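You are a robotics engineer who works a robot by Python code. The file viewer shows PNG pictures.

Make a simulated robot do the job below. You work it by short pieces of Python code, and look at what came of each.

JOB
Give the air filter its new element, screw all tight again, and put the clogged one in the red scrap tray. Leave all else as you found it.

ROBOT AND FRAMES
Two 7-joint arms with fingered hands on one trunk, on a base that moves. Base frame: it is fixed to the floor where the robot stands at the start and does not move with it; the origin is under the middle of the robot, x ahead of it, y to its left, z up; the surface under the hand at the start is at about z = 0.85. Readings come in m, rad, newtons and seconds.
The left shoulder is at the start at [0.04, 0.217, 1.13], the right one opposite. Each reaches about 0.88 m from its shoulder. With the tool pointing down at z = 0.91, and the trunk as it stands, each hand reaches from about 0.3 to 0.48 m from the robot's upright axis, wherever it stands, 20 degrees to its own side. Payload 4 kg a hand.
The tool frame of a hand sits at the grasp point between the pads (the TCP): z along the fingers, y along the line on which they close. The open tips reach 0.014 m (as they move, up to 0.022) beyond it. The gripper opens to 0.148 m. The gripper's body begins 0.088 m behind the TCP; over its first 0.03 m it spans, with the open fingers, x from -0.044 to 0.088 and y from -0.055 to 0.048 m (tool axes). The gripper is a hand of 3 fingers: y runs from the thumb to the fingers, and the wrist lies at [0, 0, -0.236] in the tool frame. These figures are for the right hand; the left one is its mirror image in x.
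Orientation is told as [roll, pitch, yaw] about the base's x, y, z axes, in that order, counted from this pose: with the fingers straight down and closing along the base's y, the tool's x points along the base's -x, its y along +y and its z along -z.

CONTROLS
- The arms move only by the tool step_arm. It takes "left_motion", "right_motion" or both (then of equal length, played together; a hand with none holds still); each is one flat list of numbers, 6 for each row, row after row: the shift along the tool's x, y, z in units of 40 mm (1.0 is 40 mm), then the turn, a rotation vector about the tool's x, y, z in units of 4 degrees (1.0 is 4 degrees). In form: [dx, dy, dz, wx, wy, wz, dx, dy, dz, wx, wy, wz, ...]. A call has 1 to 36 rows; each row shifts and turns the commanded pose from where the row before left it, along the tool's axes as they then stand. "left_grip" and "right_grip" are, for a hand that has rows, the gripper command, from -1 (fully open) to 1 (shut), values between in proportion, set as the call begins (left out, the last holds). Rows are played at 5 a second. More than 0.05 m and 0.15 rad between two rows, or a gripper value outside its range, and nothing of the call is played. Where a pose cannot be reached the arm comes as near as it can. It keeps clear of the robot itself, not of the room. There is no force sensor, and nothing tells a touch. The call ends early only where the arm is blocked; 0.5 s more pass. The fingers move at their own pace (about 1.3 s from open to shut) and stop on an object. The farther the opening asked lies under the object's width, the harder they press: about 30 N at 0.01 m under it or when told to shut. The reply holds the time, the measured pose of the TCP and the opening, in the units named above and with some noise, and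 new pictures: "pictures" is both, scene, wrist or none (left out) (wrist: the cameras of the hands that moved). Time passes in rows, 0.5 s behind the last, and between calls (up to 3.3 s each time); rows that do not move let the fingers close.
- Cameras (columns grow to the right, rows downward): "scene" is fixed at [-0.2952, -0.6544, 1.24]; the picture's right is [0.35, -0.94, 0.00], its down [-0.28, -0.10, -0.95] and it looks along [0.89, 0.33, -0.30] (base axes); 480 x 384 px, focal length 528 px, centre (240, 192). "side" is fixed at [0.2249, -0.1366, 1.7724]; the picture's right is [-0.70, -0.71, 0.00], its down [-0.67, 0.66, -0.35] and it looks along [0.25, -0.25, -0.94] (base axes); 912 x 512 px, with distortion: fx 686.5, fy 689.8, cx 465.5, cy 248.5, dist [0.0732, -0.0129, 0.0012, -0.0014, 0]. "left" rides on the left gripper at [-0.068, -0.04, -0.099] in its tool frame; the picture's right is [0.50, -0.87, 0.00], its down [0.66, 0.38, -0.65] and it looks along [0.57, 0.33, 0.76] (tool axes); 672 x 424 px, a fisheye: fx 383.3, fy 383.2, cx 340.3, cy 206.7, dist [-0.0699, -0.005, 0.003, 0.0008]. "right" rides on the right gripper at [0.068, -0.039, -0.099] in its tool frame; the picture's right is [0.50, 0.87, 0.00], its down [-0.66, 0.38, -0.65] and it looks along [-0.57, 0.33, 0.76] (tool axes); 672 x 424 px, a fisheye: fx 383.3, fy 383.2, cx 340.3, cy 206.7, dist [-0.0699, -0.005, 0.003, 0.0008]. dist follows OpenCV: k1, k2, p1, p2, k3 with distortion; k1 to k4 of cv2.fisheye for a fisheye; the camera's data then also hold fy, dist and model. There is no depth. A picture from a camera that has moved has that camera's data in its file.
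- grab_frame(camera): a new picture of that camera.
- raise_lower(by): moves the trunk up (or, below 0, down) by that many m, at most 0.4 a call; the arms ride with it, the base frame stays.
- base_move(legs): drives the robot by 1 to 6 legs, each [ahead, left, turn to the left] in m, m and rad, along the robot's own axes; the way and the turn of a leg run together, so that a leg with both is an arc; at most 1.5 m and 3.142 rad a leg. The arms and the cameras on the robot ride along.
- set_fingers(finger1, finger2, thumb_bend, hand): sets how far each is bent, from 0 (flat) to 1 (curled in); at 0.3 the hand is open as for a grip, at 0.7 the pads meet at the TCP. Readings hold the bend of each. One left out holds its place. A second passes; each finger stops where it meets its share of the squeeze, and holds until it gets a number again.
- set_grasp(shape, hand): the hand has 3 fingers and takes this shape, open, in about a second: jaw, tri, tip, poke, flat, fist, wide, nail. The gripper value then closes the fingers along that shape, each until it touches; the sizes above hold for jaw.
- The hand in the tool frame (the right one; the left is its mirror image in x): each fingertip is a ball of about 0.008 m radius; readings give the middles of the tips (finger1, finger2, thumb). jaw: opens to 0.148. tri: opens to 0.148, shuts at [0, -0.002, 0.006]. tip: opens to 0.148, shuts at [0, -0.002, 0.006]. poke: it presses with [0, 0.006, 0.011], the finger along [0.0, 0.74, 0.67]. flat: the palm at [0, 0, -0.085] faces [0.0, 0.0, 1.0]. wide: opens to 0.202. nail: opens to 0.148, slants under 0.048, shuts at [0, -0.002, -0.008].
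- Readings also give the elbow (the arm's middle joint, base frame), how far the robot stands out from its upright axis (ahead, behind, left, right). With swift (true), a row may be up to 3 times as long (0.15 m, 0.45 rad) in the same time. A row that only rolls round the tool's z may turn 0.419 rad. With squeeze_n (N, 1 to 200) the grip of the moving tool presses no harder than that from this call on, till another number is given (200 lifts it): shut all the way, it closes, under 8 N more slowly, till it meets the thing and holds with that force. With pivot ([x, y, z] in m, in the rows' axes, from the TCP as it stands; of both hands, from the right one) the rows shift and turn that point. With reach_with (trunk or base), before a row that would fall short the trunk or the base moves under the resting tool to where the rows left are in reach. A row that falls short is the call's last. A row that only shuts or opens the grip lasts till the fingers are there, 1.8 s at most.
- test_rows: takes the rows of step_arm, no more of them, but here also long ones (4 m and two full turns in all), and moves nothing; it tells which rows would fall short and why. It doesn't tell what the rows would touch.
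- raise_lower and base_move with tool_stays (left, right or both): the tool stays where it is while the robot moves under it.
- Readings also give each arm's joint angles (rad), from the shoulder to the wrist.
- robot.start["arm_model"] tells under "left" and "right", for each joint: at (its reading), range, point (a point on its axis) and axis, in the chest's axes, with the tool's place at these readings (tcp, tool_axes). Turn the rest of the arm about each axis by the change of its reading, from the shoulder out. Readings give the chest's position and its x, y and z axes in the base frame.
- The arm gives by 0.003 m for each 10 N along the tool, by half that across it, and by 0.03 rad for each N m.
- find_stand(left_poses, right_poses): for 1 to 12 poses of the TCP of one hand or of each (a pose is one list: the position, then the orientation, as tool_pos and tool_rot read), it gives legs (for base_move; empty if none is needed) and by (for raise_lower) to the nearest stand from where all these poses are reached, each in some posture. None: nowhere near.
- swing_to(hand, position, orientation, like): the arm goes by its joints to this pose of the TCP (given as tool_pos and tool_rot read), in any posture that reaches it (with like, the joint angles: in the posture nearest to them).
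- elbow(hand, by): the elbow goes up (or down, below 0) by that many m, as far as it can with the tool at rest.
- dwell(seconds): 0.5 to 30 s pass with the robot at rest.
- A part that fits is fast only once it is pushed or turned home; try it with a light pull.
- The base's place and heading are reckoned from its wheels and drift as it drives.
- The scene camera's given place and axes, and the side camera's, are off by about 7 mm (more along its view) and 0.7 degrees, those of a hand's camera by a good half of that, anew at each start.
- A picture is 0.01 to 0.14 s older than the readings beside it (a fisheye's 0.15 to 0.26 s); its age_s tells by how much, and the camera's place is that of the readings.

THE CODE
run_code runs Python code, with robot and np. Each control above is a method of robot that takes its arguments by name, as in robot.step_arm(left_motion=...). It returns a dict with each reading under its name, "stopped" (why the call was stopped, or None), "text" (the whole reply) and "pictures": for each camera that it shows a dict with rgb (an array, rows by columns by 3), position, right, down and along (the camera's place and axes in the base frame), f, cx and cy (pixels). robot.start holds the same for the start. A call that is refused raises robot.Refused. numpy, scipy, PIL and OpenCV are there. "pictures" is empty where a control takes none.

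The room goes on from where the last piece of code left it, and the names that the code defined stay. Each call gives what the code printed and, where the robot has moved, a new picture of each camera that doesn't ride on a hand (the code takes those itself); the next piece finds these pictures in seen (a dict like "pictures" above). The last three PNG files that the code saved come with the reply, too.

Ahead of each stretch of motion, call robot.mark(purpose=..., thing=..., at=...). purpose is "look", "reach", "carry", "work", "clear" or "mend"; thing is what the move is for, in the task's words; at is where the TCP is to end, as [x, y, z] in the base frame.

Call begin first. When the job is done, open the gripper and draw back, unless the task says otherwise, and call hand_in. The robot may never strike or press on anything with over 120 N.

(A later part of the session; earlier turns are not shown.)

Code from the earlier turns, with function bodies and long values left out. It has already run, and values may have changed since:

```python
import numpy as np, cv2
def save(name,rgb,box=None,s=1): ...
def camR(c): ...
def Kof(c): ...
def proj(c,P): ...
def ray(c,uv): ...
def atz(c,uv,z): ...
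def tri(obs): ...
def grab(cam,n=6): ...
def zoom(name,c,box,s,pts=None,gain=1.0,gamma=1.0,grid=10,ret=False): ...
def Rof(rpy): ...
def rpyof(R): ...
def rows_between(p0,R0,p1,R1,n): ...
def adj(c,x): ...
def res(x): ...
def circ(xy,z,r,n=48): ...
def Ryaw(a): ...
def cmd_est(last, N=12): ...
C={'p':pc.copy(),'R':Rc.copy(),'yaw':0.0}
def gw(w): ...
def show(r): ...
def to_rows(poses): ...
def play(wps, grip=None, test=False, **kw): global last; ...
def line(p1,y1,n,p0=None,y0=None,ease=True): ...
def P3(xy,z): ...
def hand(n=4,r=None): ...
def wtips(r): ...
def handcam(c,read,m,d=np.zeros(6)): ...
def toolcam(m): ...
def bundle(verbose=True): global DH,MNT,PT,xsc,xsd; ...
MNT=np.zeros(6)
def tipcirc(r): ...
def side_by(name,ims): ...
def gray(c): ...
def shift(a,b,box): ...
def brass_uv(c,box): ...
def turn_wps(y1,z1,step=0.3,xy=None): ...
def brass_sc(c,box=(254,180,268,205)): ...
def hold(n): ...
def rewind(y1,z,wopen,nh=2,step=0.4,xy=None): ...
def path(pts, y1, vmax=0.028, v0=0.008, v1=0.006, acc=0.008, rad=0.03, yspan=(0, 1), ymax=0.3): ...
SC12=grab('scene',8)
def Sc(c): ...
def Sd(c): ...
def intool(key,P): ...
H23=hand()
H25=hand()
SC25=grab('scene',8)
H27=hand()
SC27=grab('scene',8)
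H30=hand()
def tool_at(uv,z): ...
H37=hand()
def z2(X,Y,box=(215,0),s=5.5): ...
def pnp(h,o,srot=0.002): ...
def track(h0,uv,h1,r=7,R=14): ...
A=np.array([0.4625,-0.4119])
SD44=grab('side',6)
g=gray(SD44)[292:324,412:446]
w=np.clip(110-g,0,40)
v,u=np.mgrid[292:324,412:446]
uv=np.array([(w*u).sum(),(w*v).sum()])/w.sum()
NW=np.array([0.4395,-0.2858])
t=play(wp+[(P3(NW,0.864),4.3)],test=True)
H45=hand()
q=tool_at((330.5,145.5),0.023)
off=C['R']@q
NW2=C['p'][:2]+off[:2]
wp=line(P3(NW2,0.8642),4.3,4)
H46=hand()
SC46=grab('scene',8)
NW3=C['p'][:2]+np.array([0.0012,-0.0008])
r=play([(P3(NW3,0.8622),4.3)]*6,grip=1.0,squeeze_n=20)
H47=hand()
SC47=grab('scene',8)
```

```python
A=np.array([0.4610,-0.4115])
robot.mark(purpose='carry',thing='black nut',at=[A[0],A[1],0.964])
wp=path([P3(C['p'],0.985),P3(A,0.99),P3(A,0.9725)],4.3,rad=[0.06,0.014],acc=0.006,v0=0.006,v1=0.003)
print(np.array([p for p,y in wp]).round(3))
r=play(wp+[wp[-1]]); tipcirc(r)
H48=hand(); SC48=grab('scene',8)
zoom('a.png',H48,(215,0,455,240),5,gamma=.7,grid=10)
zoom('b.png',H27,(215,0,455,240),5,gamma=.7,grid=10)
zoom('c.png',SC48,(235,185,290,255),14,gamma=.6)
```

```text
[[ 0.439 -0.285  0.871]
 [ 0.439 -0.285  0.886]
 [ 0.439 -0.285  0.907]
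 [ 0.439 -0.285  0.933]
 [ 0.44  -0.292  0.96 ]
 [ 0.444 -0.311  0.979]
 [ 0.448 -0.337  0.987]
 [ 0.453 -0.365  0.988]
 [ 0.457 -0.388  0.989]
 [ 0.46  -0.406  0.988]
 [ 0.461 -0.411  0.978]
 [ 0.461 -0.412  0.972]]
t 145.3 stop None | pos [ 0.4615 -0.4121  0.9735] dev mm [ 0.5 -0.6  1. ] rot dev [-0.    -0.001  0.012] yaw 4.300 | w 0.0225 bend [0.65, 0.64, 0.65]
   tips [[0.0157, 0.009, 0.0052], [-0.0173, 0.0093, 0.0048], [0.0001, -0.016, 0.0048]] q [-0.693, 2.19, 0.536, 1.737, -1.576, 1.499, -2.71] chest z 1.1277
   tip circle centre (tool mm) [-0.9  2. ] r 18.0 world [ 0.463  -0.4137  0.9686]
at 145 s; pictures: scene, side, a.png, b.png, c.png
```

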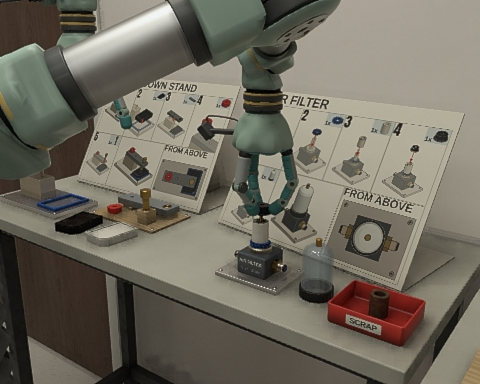

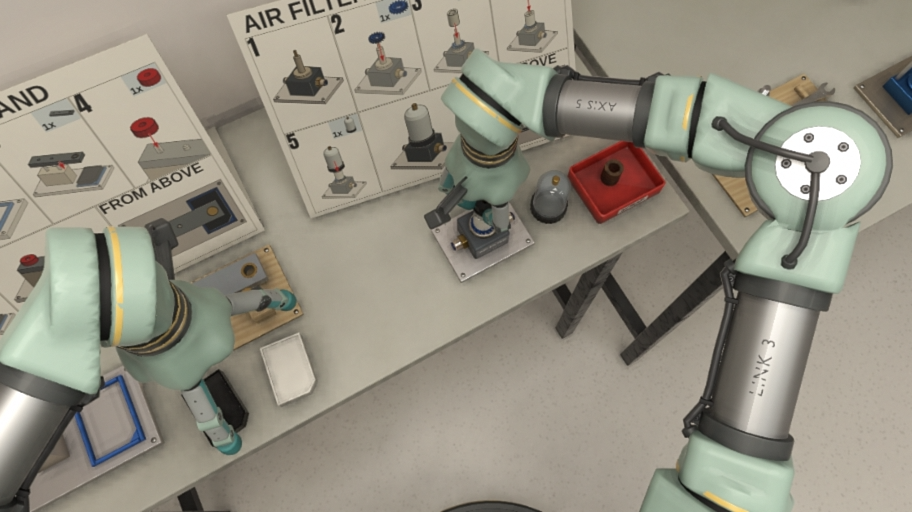

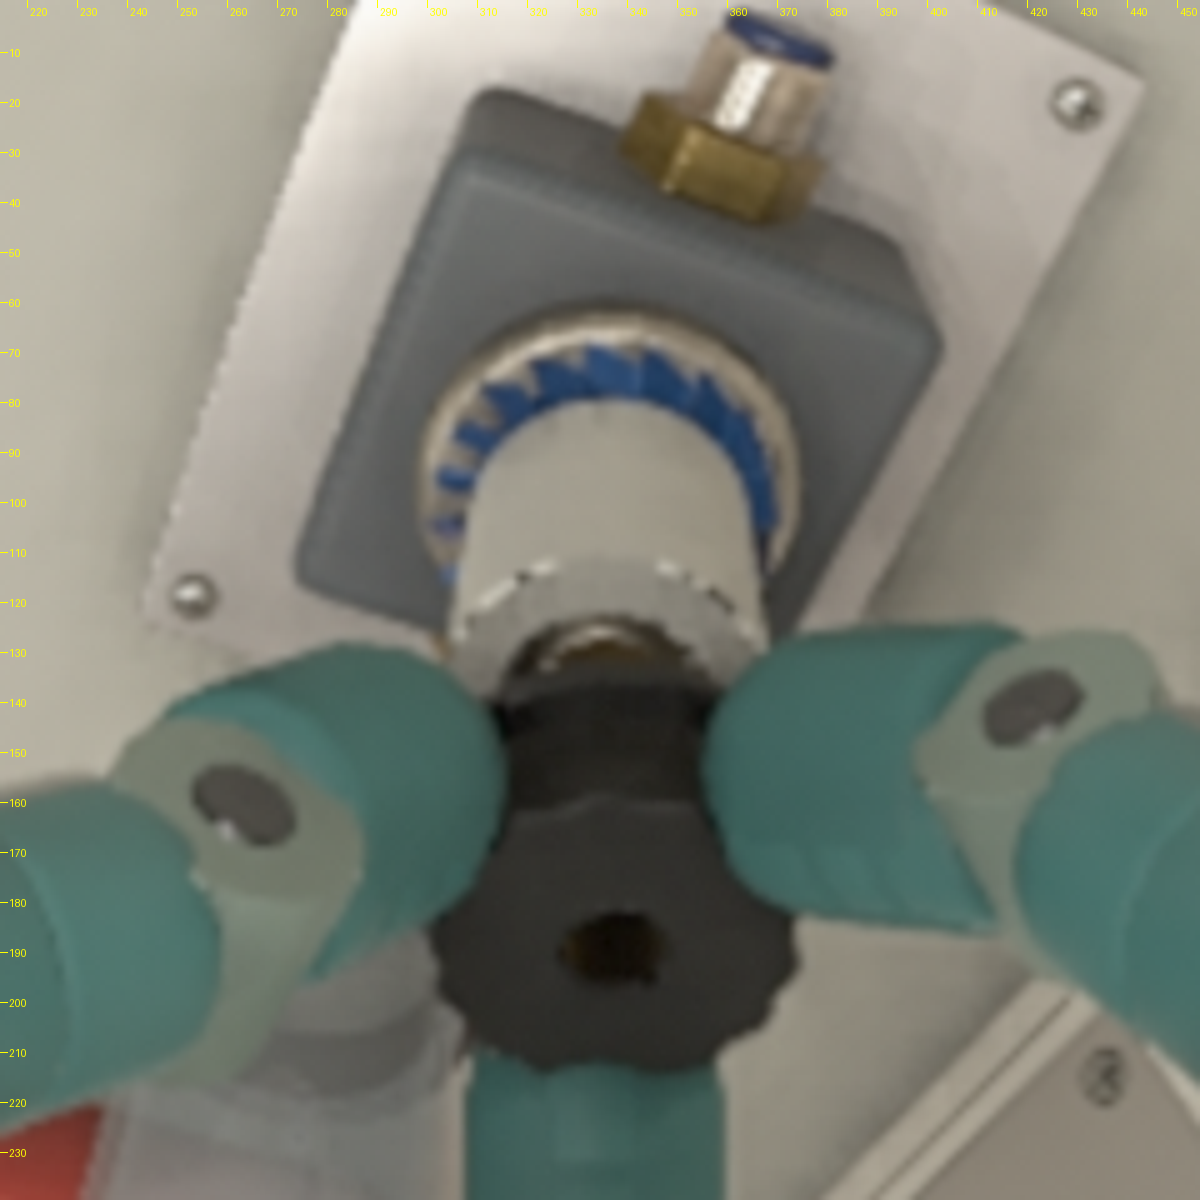

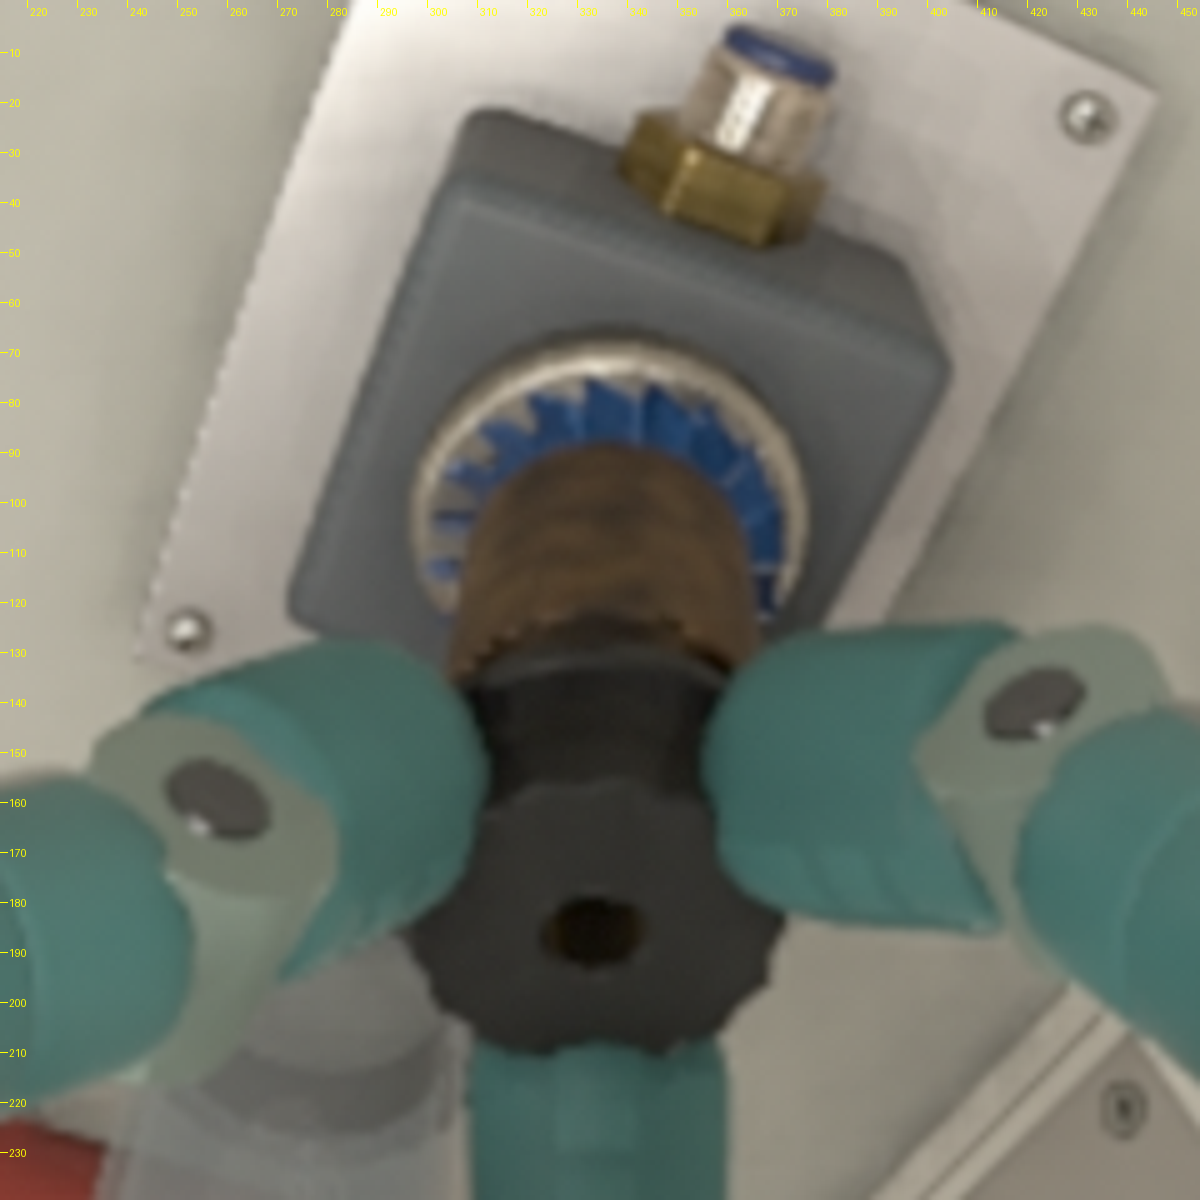

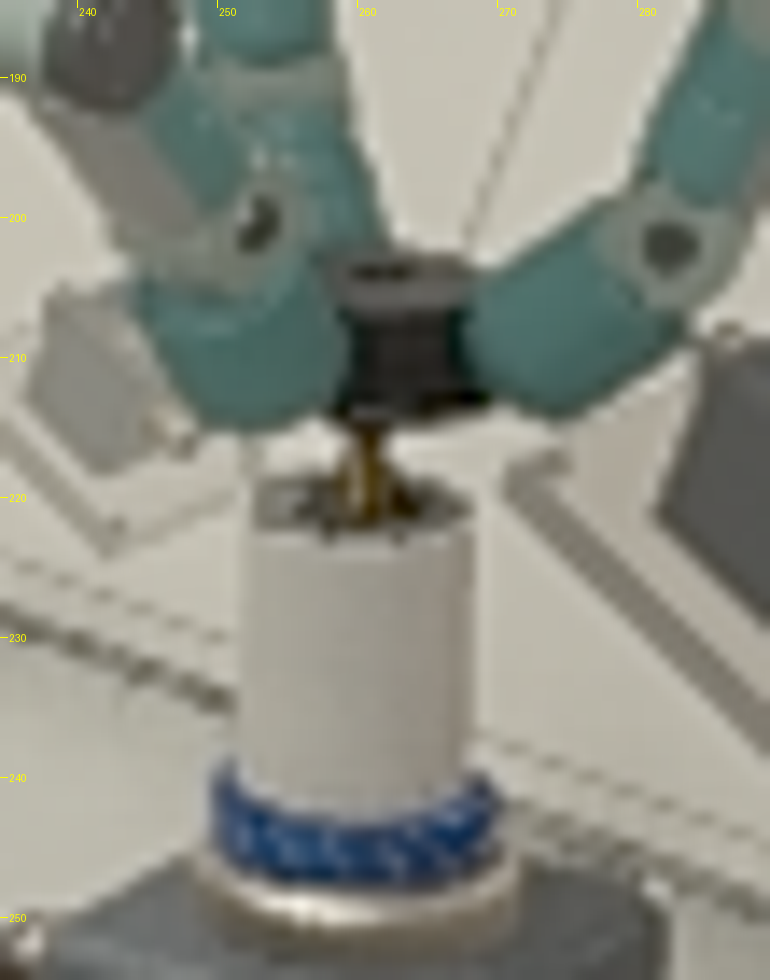

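```python
z5=lambda X,Y:z2(X,Y,(215,0),5)
p27,R27,d,e=pnp(H27,dict(FL=z5(1086,117),BR=z5(188,631))); print(p27.round(4),d.round(4),e)
p48,R48,d,e=pnp(H48,dict(FL=z5(1076,105),BR=z5(193,596))); print(p48.round(4),d.round(4),e)
print('ref',(p27+R27@tool_at(z5(594,932),0.0025)).round(4),'now',(p48+R48@tool_at(z5(612,949),0.002)).round(4))
print(proj(Sc(SC48),[[0.4622,-0.4122,z] for z in(0.955,0.971)]))
for s in(SC12,SC27,SC48):
    g=gray(s); 
    for v in range(202,214): 
        row=g[v,255:267]
        if row.min()<30 and row[0]>35 and row[-1]>35:
            w=np.clip(np.median(row[[0,1,-2,-1]])-row,0,None); print(v,round((w*np.arange(255,267)).sum()/w.sum(),2),row.round(0))
    print()
```

```text
[ 0.4342 -0.3721  1.0708] [-0.0279  0.0387  0.1016 -0.0196 -0.0063  0.3062] 90.153783710733
[ 0.4335 -0.3698  1.0869] [-0.028   0.0423  0.1134 -0.0181 -0.0058  0.2923] 89.57585475434948
ref [ 0.4348 -0.3737  1.0683] now [ 0.4356 -0.372   1.0849]
[[260.35459295 214.40307692]
 [260.55388174 204.93753358]]
213 260.32 [50. 51. 51. 53. 25. 22. 24. 28. 45. 56. 56. 59.]


204 261.68 [62. 50. 42. 35. 37. 19. 11. 16. 11. 26. 40. 39.]
at 145 s; pictures: none, as the robot has not moved
```

```python
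p27,R27,d,e=pnp(H27,dict(BL=z5(1086,117),FR=z5(188,631))); print(p27.round(4),d.round(4),e)
p48,R48,d,e=pnp(H48,dict(BL=z5(1076,105),FR=z5(193,596))); print(p48.round(4),d.round(4),e)
print('ref',(p27+R27@tool_at(z5(594,932),0.0025)).round(4),'now',(p48+R48@tool_at(z5(612,949),0.002)).round(4))
```

```text
[ 0.4624 -0.4115  0.9691] [ 0.0003 -0.0007 -0.0001  0.0006 -0.0008 -0.0034] 0.621329727609023
[ 0.4622 -0.4116  0.9758] [ 0.0007  0.0005  0.0023 -0.0002  0.0002  0.001 ] 0.21458917356409302
ref [ 0.4624 -0.4132  0.9666] now [ 0.4636 -0.4142  0.9738]
at 145 s; pictures: none, as the robot has not moved
```

```python
A=np.array([0.4600,-0.4102])
r=play([(P3(A,z),4.3) for z in(0.972,0.970,0.967,0.964,0.962,0.9605,0.9605)]); tipcirc(r)
H49=hand(); SC49=grab('scene',8)
side_by('a.png',[zoom('',h,(250,50,420,290),4,gamma=.6,ret=True,grid=20) for h in(H25,H49)])
side_by('b.png',[zoom('',s,(230,190,290,260),11,gamma=.6,ret=True) for s in(SC25,SC49)])
```

```text
t 146.9 stop None | pos [ 0.4597 -0.4094  0.9638] dev mm [-0.3  0.8  3.3] rot dev [-0.002 -0.007  0.01 ] yaw 4.300 | w 0.0225 bend [0.65, 0.65, 0.65]
   tips [[0.0157, 0.009, 0.0052], [-0.0163, 0.0098, 0.0045], [0.0001, -0.016, 0.0048]] q [-0.71, 2.183, 0.534, 1.754, -1.585, 1.468, -2.683] chest z 1.1277
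   tip circle centre (tool mm) [-0.5  1.7] r 17.7 world [ 0.4611 -0.4105  0.959 ]
at 147 s; pictures: scene, side, a.png, b.png
```

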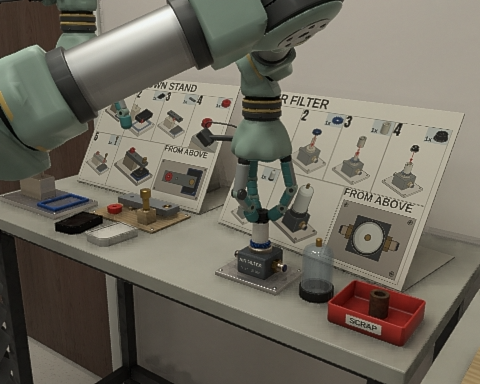

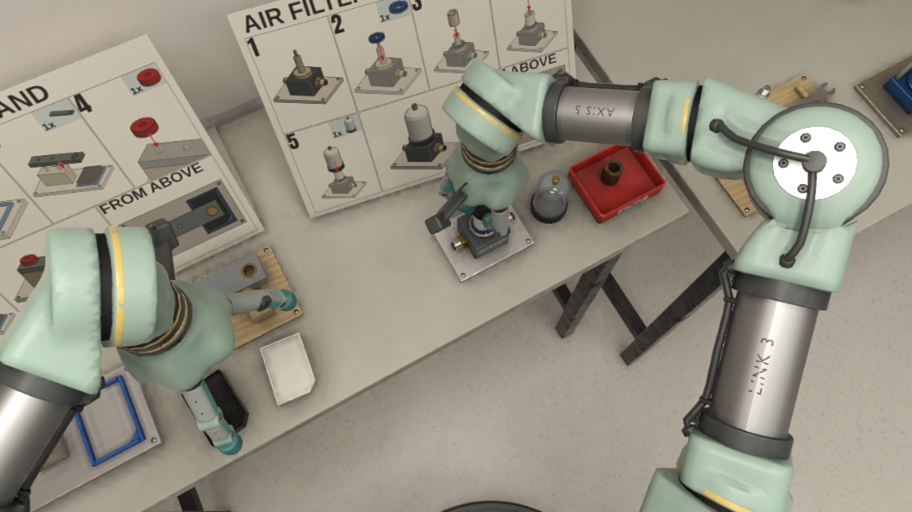

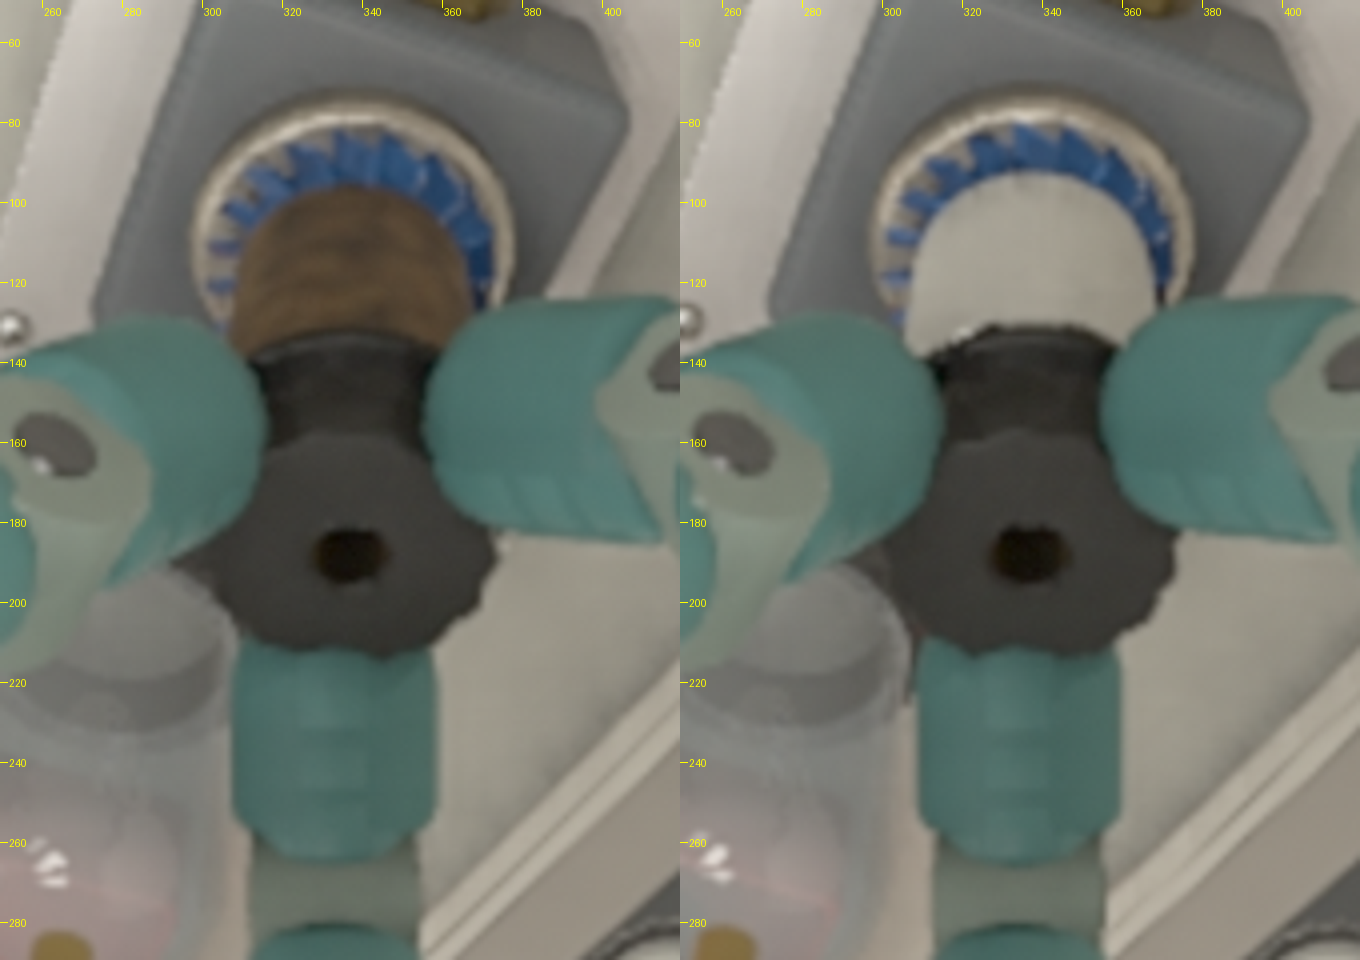

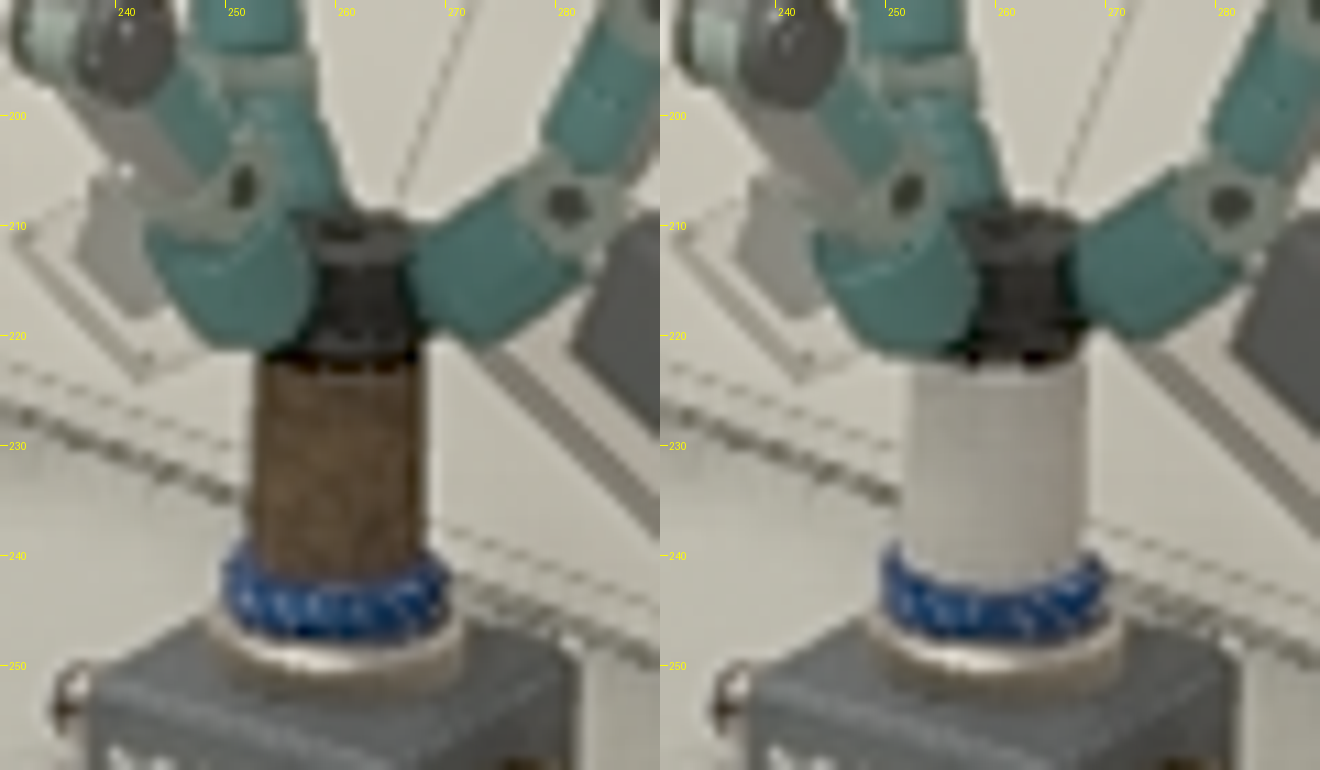

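```python
AXC=np.array([0.4612,-0.4116])
def screw_wps(y1,z1,off=(0,0),step=0.3,pre=0.0):
    y0,z0=C['yaw'],C['p'][2]-pre; n=max(2,int(np.ceil(abs(y1-y0)/step))+1)
    w=np.ones(n); w[0]=w[-1]=0.5; s=np.cumsum(w)/w.sum(); out=[]
    for t in s:
        y=y0+(y1-y0)*t; o=(Ryaw(y)@np.r_[off,0])[:2]; out.append((P3(AXC-o,z0+(z1-z0)*t),y))
    return out
robot.mark(purpose='work',thing='black nut (screw on)',at=[AXC[0],AXC[1],0.960])
wp=[(P3(C['p'],0.9592),4.3)]; r=play(wp,squeeze_n=200)
wp=screw_wps(-1.2,0.9582,off=(-0.0007,0.0014))
try: r=play(wp)
except robot.Refused as e:
    print('refused',e); r=play(wp,swift=True)
tipcirc(r)
H50=hand(); SC50=grab('scene',8)
side_by('a.png',[zoom('',h,(250,50,420,290),4,gamma=.6,ret=True,grid=20) for h in(H23,H50)])
side_by('b.png',[zoom('',s,(230,190,290,260),11,gamma=.6,ret=True) for s in(SC49,SC50)])
```

```text
t 147.5 stop None | pos [ 0.4601 -0.4092  0.9637] dev mm [0.1 1.  4.5] rot dev [-0.005 -0.01   0.01 ] yaw 4.300 | w 0.0223 bend [0.66, 0.65, 0.65]
   tips [[0.0157, 0.009, 0.0052], [-0.017, 0.0092, 0.0053], [0.0001, -0.016, 0.0048]] q [-0.712, 2.185, 0.536, 1.754, -1.587, 1.464, -2.677] chest z 1.1263
t 152.0 stop None | pos [ 0.4608 -0.4113  0.9626] dev mm [1.2 0.2 4.4] rot dev [ 0.003 -0.012  0.011] yaw -1.200 | w 0.0223 bend [0.66, 0.65, 0.65]
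   tips [[0.0157, 0.009, 0.0052], [-0.017, 0.0092, 0.0053], [0.0001, -0.016, 0.0048]] q [-0.726, 2.166, 0.557, 1.756, -1.606, 1.473, 2.82] chest z 1.1296
   tip circle centre (tool mm) [-0.7  1.9] r 17.9 world [ 0.4628 -0.4112  0.9575]
at 152 s; pictures: scene, side, a.png, b.png
```

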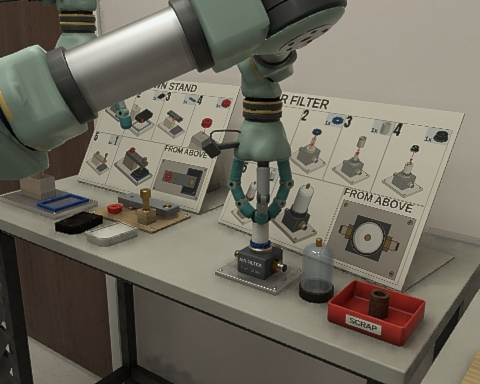

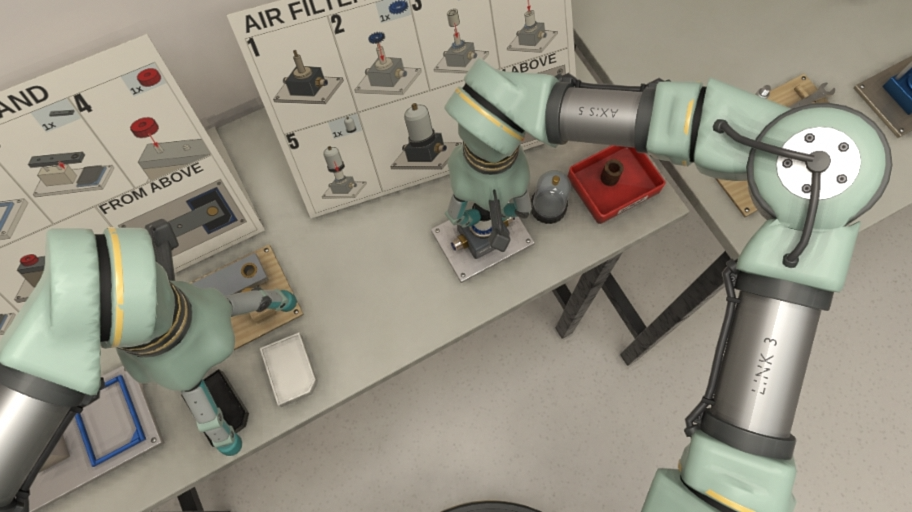

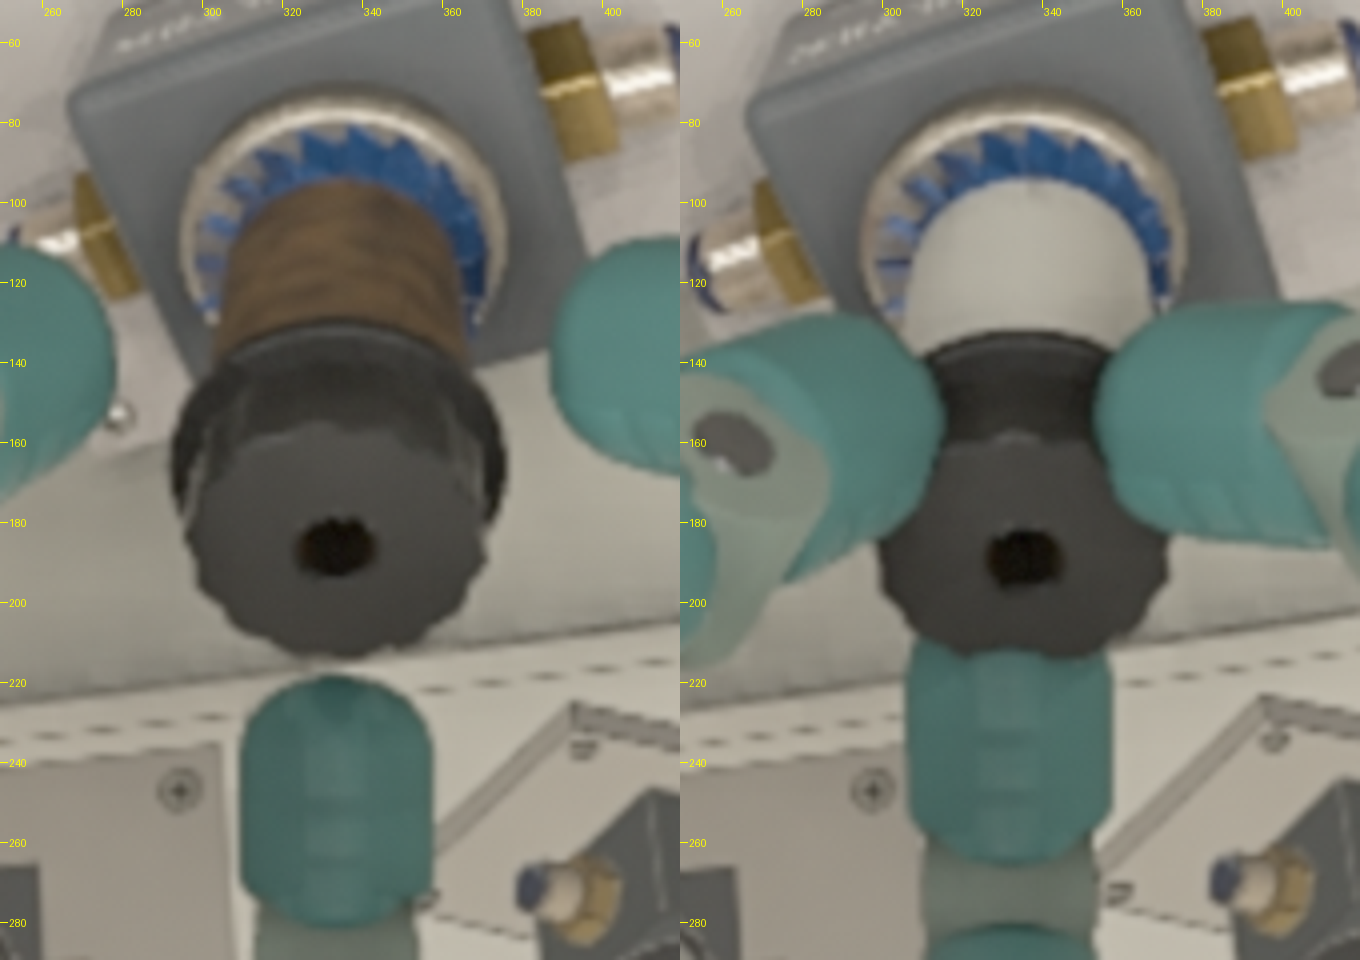

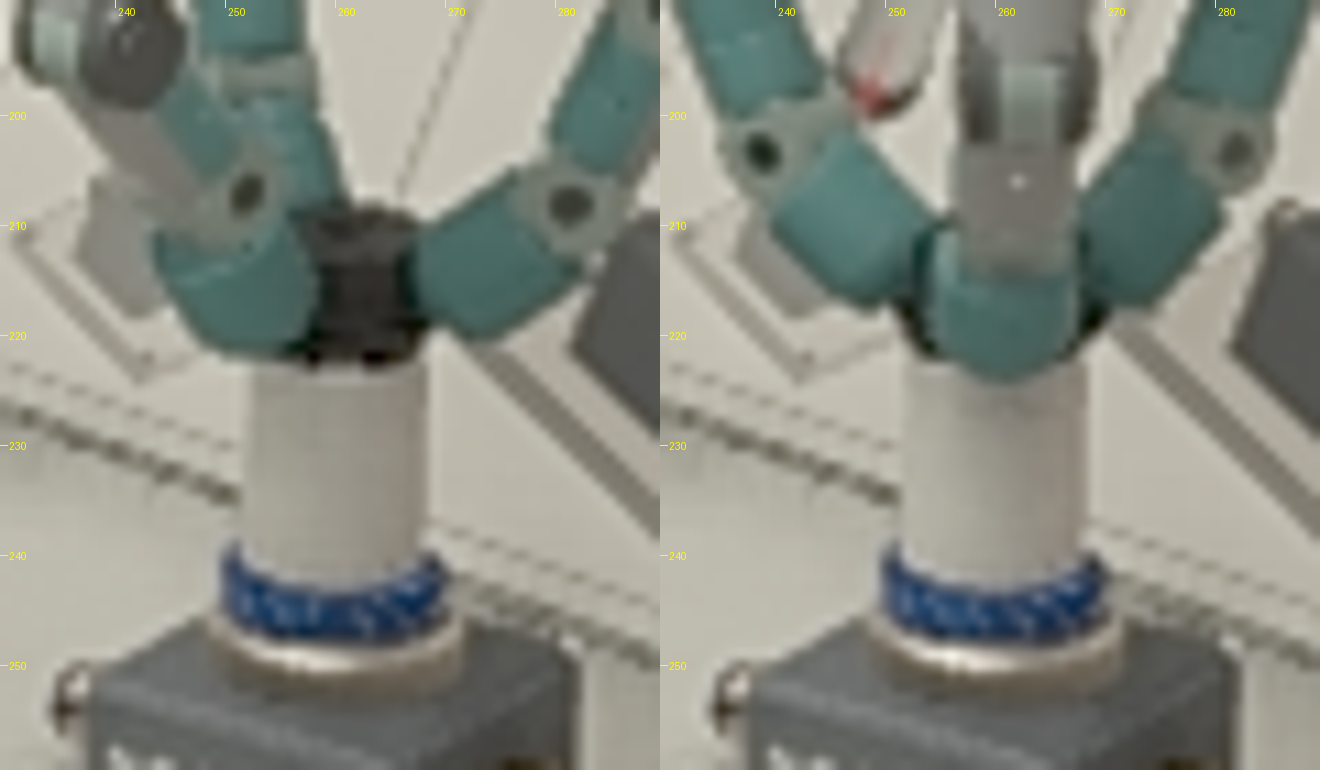

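```python
r=rewind(4.3,0.9605,0.044,xy=AXC)
H51=hand(); SC51=grab('scene',10)
r=play(hold(1),grip=1.0); tipcirc(r)
r=play(turn_wps(-1.2,0.9590)); tipcirc(r)
H52=hand()
side_by('a.png',[zoom('',h,(250,50,420,290),4,gamma=.6,ret=True,grid=20) for h in(H51,H52)])
side_by('b.png',[zoom('',s,(240,200,280,235),11,gamma=.6,ret=True) for s in(SC12,SC49,SC51)])
```

```text
t 155.8 stop None | pos [ 0.4624 -0.4132  0.9618] dev mm [ 1.2 -1.6  1.3] rot dev [0.002 0.004 0.005] yaw 4.300 | w 0.0447 bend [0.58, 0.58, 0.58]
   tips [[0.0261, 0.015, 0.006], [-0.026, 0.015, 0.0061], [-0.0001, -0.0298, 0.0068]] q [-0.726, 2.183, 0.539, 1.742, -1.583, 1.471, -2.686] chest z 1.1297
t 157.4 stop None | pos [ 0.4618 -0.4119  0.9637] dev mm [ 0.6 -0.3  3.2] rot dev [0.002 0.004 0.002] yaw 4.300 | w 0.0247 bend [0.64, 0.64, 0.64]
   tips [[0.0173, 0.0097, 0.0049], [-0.0169, 0.0095, 0.0049], [0.0, -0.018, 0.0061]] q [-0.724, 2.183, 0.539, 1.742, -1.583, 1.473, -2.684] chest z 1.1297
   tip circle centre (tool mm) [0.2 1.1] r 19.1 world [ 0.4629 -0.4121  0.9584]
t 161.9 stop None | pos [ 0.4621 -0.4126  0.9635] dev mm [ 0.9 -1.   4.5] rot dev [ 0.001 -0.007  0.003] yaw -1.200 | w 0.0228 bend [0.65, 0.65, 0.64]
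   tips [[0.0159, 0.009, 0.0052], [-0.0153, 0.0085, 0.0049], [0.0, -0.0174, 0.0053]] q [-0.728, 2.175, 0.559, 1.742, -1.6, 1.485, 2.817] chest z 1.1268
   tip circle centre (tool mm) [0.4 0.3] r 17.7 world [ 0.4623 -0.4121  0.9584]
at 162 s; pictures: scene, side, a.png, b.png
```

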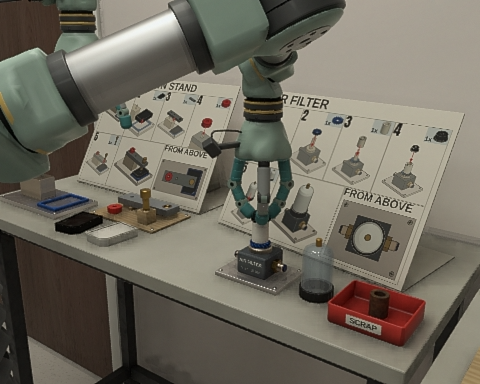

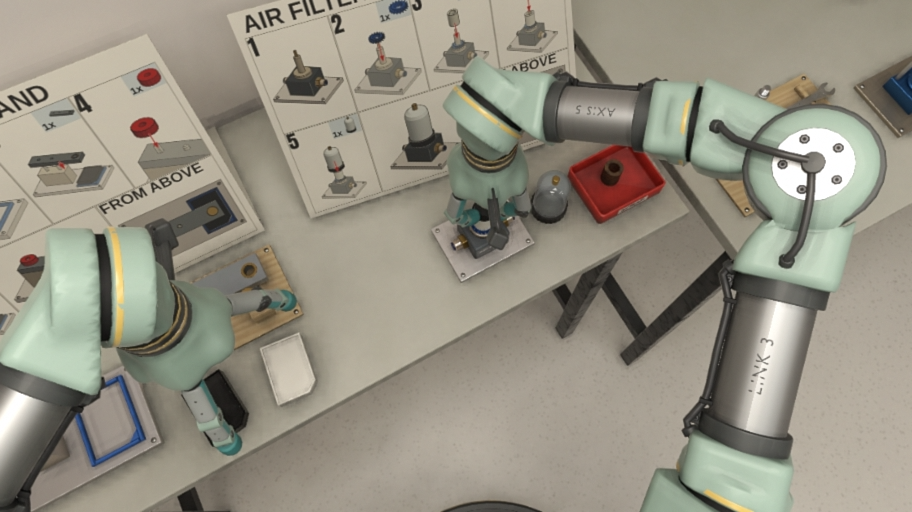

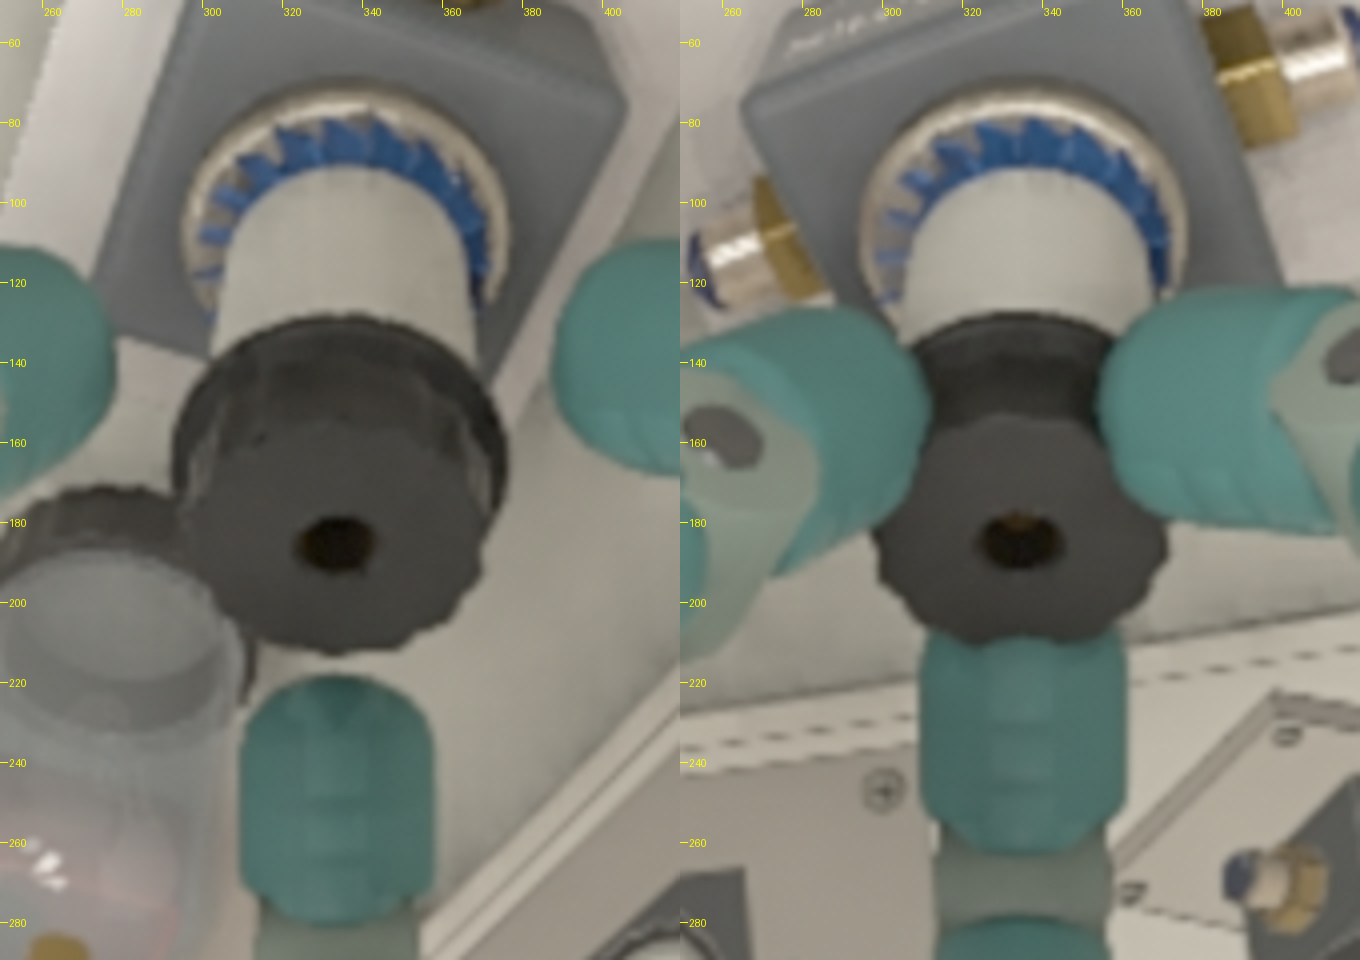

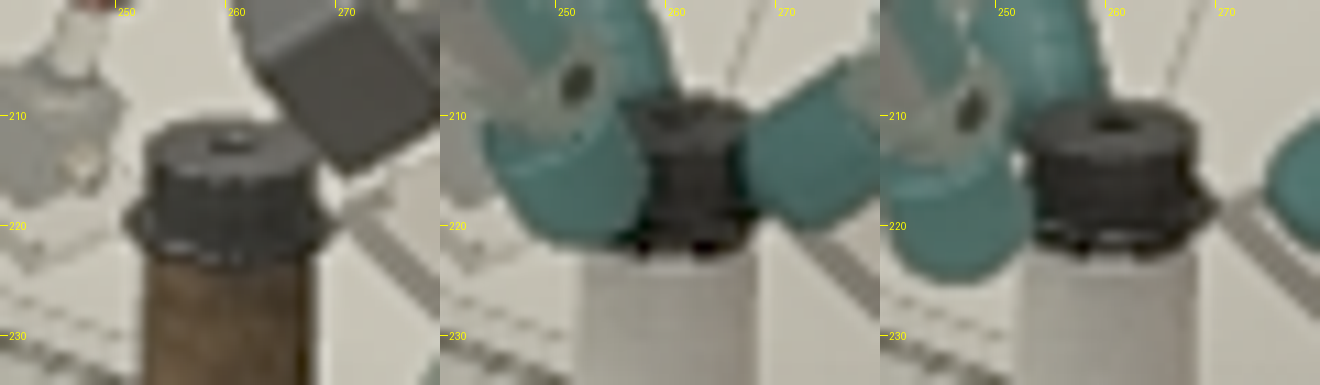

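```python
AXC=np.array([0.4612,-0.4118])
shots=[]
for z in(0.9594,0.9586):
    r=rewind(4.3,z,0.044,xy=AXC); shots.append((hand(),grab('scene',10)))
    r=play(hold(1),grip=1.0); tipcirc(r)
    r=play(turn_wps(-1.2,z-0.0012)); tipcirc(r)
H54=hand()
side_by('a.png',[zoom('',h,(270,110,400,240),3.4,gamma=.6,ret=True,grid=20) for h in(shots[0][0],shots[1][0],H54)])
side_by('b.png',[zoom('',s,(240,200,280,235),11,gamma=.6,ret=True) for s in(SC12,shots[0][1],shots[1][1])])
```

```text
t 166.7 stop None | pos [ 0.4612 -0.4122  0.9604] dev mm [ 0.  -0.4  1. ] rot dev [0.002 0.    0.007] yaw 4.300 | w 0.0445 bend [0.59, 0.58, 0.58]
   tips [[0.0254, 0.0148, 0.0055], [-0.0261, 0.0151, 0.0067], [0.0001, -0.0296, 0.0057]] q [-0.723, 2.183, 0.534, 1.744, -1.576, 1.463, -2.688] chest z 1.1272
t 168.3 stop None | pos [ 0.4619 -0.4123  0.9623] dev mm [ 0.7 -0.5  2.9] rot dev [0.004 0.001 0.004] yaw 4.300 | w 0.0245 bend [0.64, 0.64, 0.63]
   tips [[0.0163, 0.0105, 0.0048], [-0.0166, 0.009, 0.0055], [0.0001, -0.019, 0.0062]] q [-0.723, 2.185, 0.534, 1.738, -1.576, 1.464, -2.69] chest z 1.1273
   tip circle centre (tool mm) [0.3 0.1] r 19.1 world [ 0.4621 -0.4121  0.9568]
t 173.2 stop None | pos [ 0.4611 -0.4111  0.9599] dev mm [-0.1  0.7  1.7] rot dev [ 0.001 -0.002 -0.004] yaw -1.200 | w 0.0244 bend [0.64, 0.64, 0.63]
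   tips [[0.0154, 0.0083, 0.0061], [-0.0172, 0.0099, 0.0055], [-0.0003, -0.0191, 0.0052]] q [-0.745, 2.164, 0.578, 1.745, -1.618, 1.494, 2.826] chest z 1.1302
   tip circle centre (tool mm) [-1.4 -0.3] r 18.8 world [ 0.4613 -0.4125  0.9543]
t 178.0 stop None | pos [ 0.4606 -0.4112  0.9599] dev mm [-0.6  0.6  1.3] rot dev [-0.001  0.001  0.005] yaw 4.300 | w 0.0448 bend [0.58, 0.58, 0.58]
   tips [[0.0269, 0.0145, 0.0069], [-0.0256, 0.0154, 0.0061], [0.0004, -0.0284, 0.0047]] q [-0.726, 2.183, 0.536, 1.747, -1.581, 1.461, -2.677] chest z 1.1291
t 179.5 stop None | pos [ 0.4622 -0.4103  0.9594] dev mm [1.  1.5 0.8] rot dev [ 0.001 -0.     0.001] yaw 4.300 | w 0.0259 bend [0.64, 0.64, 0.63]
   tips [[0.0166, 0.0096, 0.0049], [-0.0172, 0.0097, 0.0052], [0.0, -0.0187, 0.0051]] q [-0.724, 2.185, 0.536, 1.745, -1.581, 1.463, -2.676] chest z 1.1291
   tip circle centre (tool mm) [-0.3  0.5] r 19.2 world [ 0.4625 -0.4108  0.9543]
t 184.0 stop None | pos [ 0.4618 -0.412   0.9595] dev mm [ 0.6 -0.2  2.1] rot dev [ 0.002 -0.009  0.001] yaw -1.200 | w 0.0262 bend [0.65, 0.64, 0.63]
   tips [[0.0165, 0.0087, 0.0057], [-0.0178, 0.0103, 0.0058], [0.0, -0.0187, 0.0051]] q [-0.731, 2.173, 0.553, 1.751, -1.599, 1.468, 2.831] chest z 1.127
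   tip circle centre (tool mm) [-1.1  0.6] r 19.3 world [ 0.4628 -0.4128  0.954 ]
at 184 s; pictures: scene, side, a.png, b.png
```

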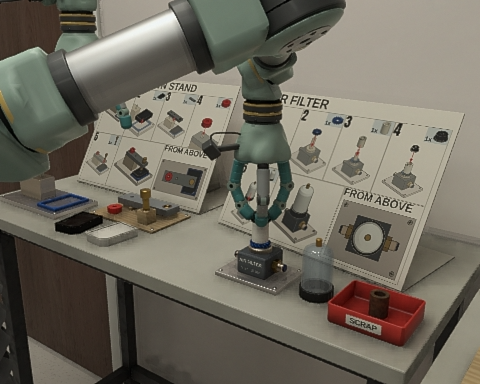

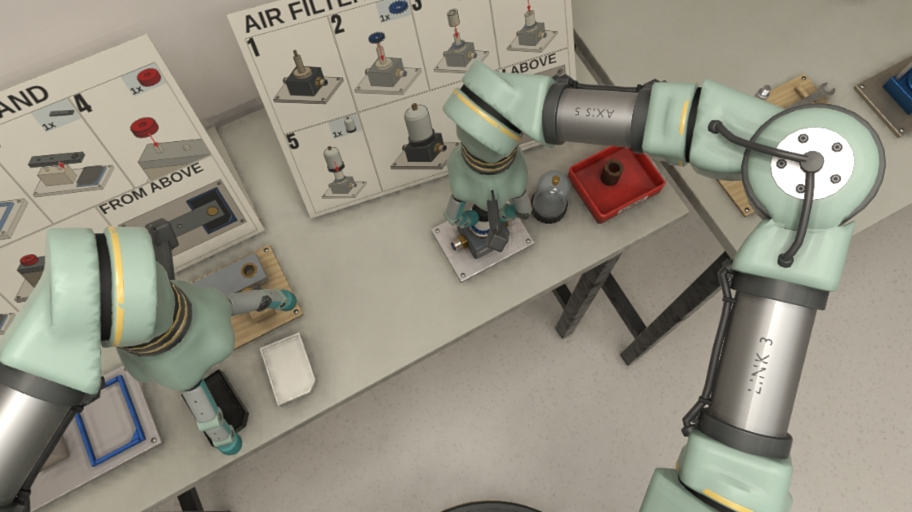

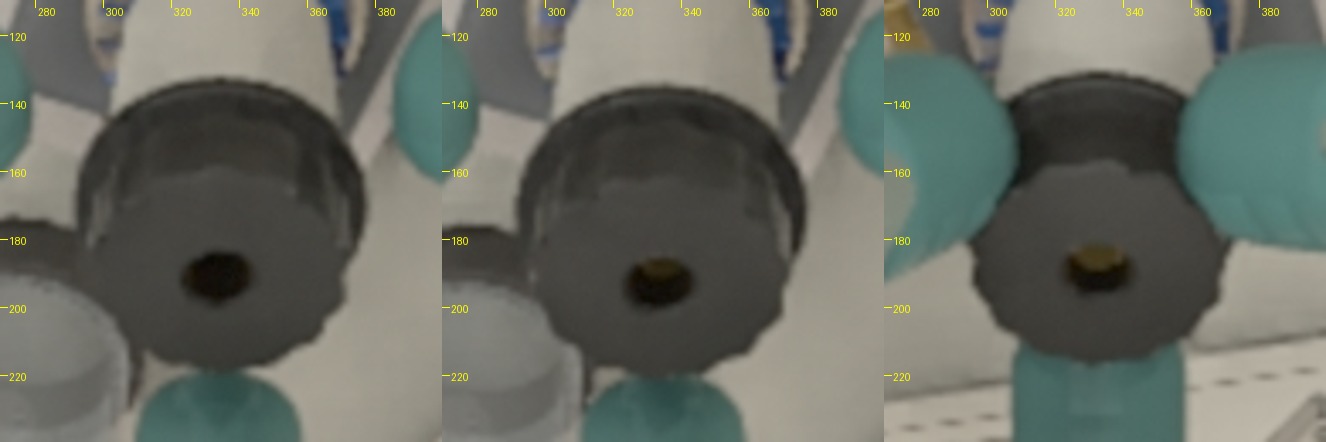

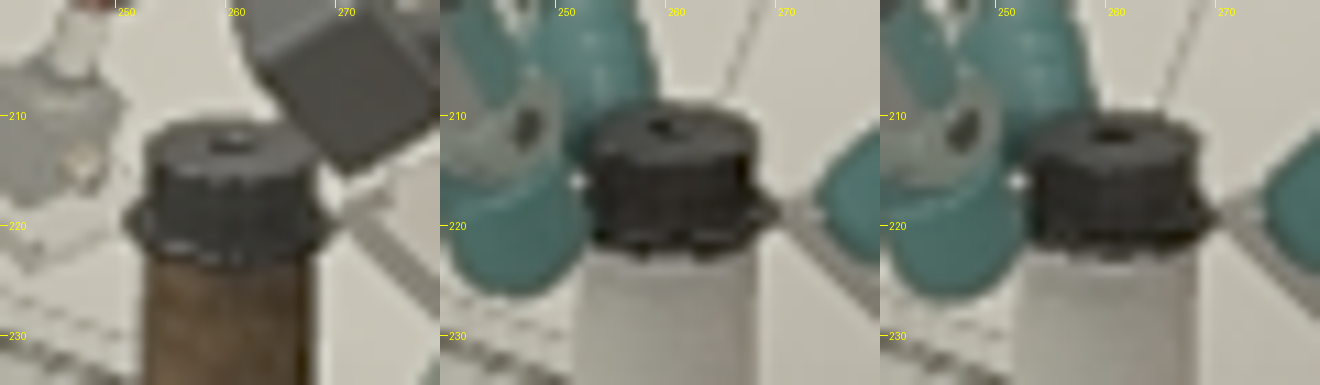

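```python
r=rewind(4.3,0.9588,0.044,xy=AXC); H55=hand(); SC55=grab('scene',10)
r=play(hold(1),grip=1.0); tipcirc(r)
wp=turn_wps(1.6,0.9580); r=play(wp+[wp[-1]])
seq=[(C['yaw'],hand())]
def phase(h,n=12,z=0.002,r0=0.0105,r1=0.0145):
    # unrolled rim of the knob's top face, in the tool frame
    g=gray(h); a=np.asarray(h['rgb'],float); sub=g[176:202,318:348]; w=np.clip(np.median(sub)*.7-sub,0,None); v,u=np.mgrid[176:202,318:348]
    return np.array([(w*u).sum(),(w*v).sum()])/w.sum()
side_by('a.png',[zoom('',h,(270,110,400,240),5,gamma=.5,ret=True,grid=20) for h in(H55,seq[0][1])])
side_by('b.png',[zoom('',s,(240,200,280,235),11,gamma=.6,ret=True) for s in(SC12,SC55)])
```

```text
t 187.8 stop None | pos [ 0.4616 -0.4124  0.9606] dev mm [ 0.4 -0.6  1.8] rot dev [0.    0.001 0.005] yaw 4.300 | w 0.0429 bend [0.58, 0.58, 0.58]
   tips [[0.0262, 0.0152, 0.0061], [-0.0255, 0.0153, 0.0061], [0.0007, -0.03, 0.0064]] q [-0.719, 2.187, 0.525, 1.744, -1.574, 1.457, -2.684] chest z 1.1277
t 188.9 stop None | pos [ 0.4617 -0.4124  0.9611] dev mm [ 0.5 -0.6  2.3] rot dev [0.001 0.001 0.002] yaw 4.300 | w 0.0233 bend [0.63, 0.64, 0.64]
   tips [[0.0183, 0.0108, 0.0062], [-0.0168, 0.0089, 0.0066], [0.0005, -0.0188, 0.0063]] q [-0.719, 2.189, 0.525, 1.742, -1.574, 1.459, -2.683] chest z 1.1277
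   tip circle centre (tool mm) [1.2 0.9] r 19.7 world [ 0.463  -0.4116  0.9547]
t 191.7 stop None | pos [ 0.4624 -0.4115  0.96  ] dev mm [1.2 0.3 2. ] rot dev [-0.001  0.003  0.009] yaw 1.600 | w 0.0214 bend [0.65, 0.65, 0.64]
   tips [[0.0154, 0.0076, 0.0047], [-0.0134, 0.0099, 0.0055], [-0.0002, -0.0188, 0.0055]] q [-0.731, 2.182, 0.55, 1.74, -1.59, 1.478, 0.01] chest z 1.1276
at 192 s; pictures: scene, side, a.png, b.png
```

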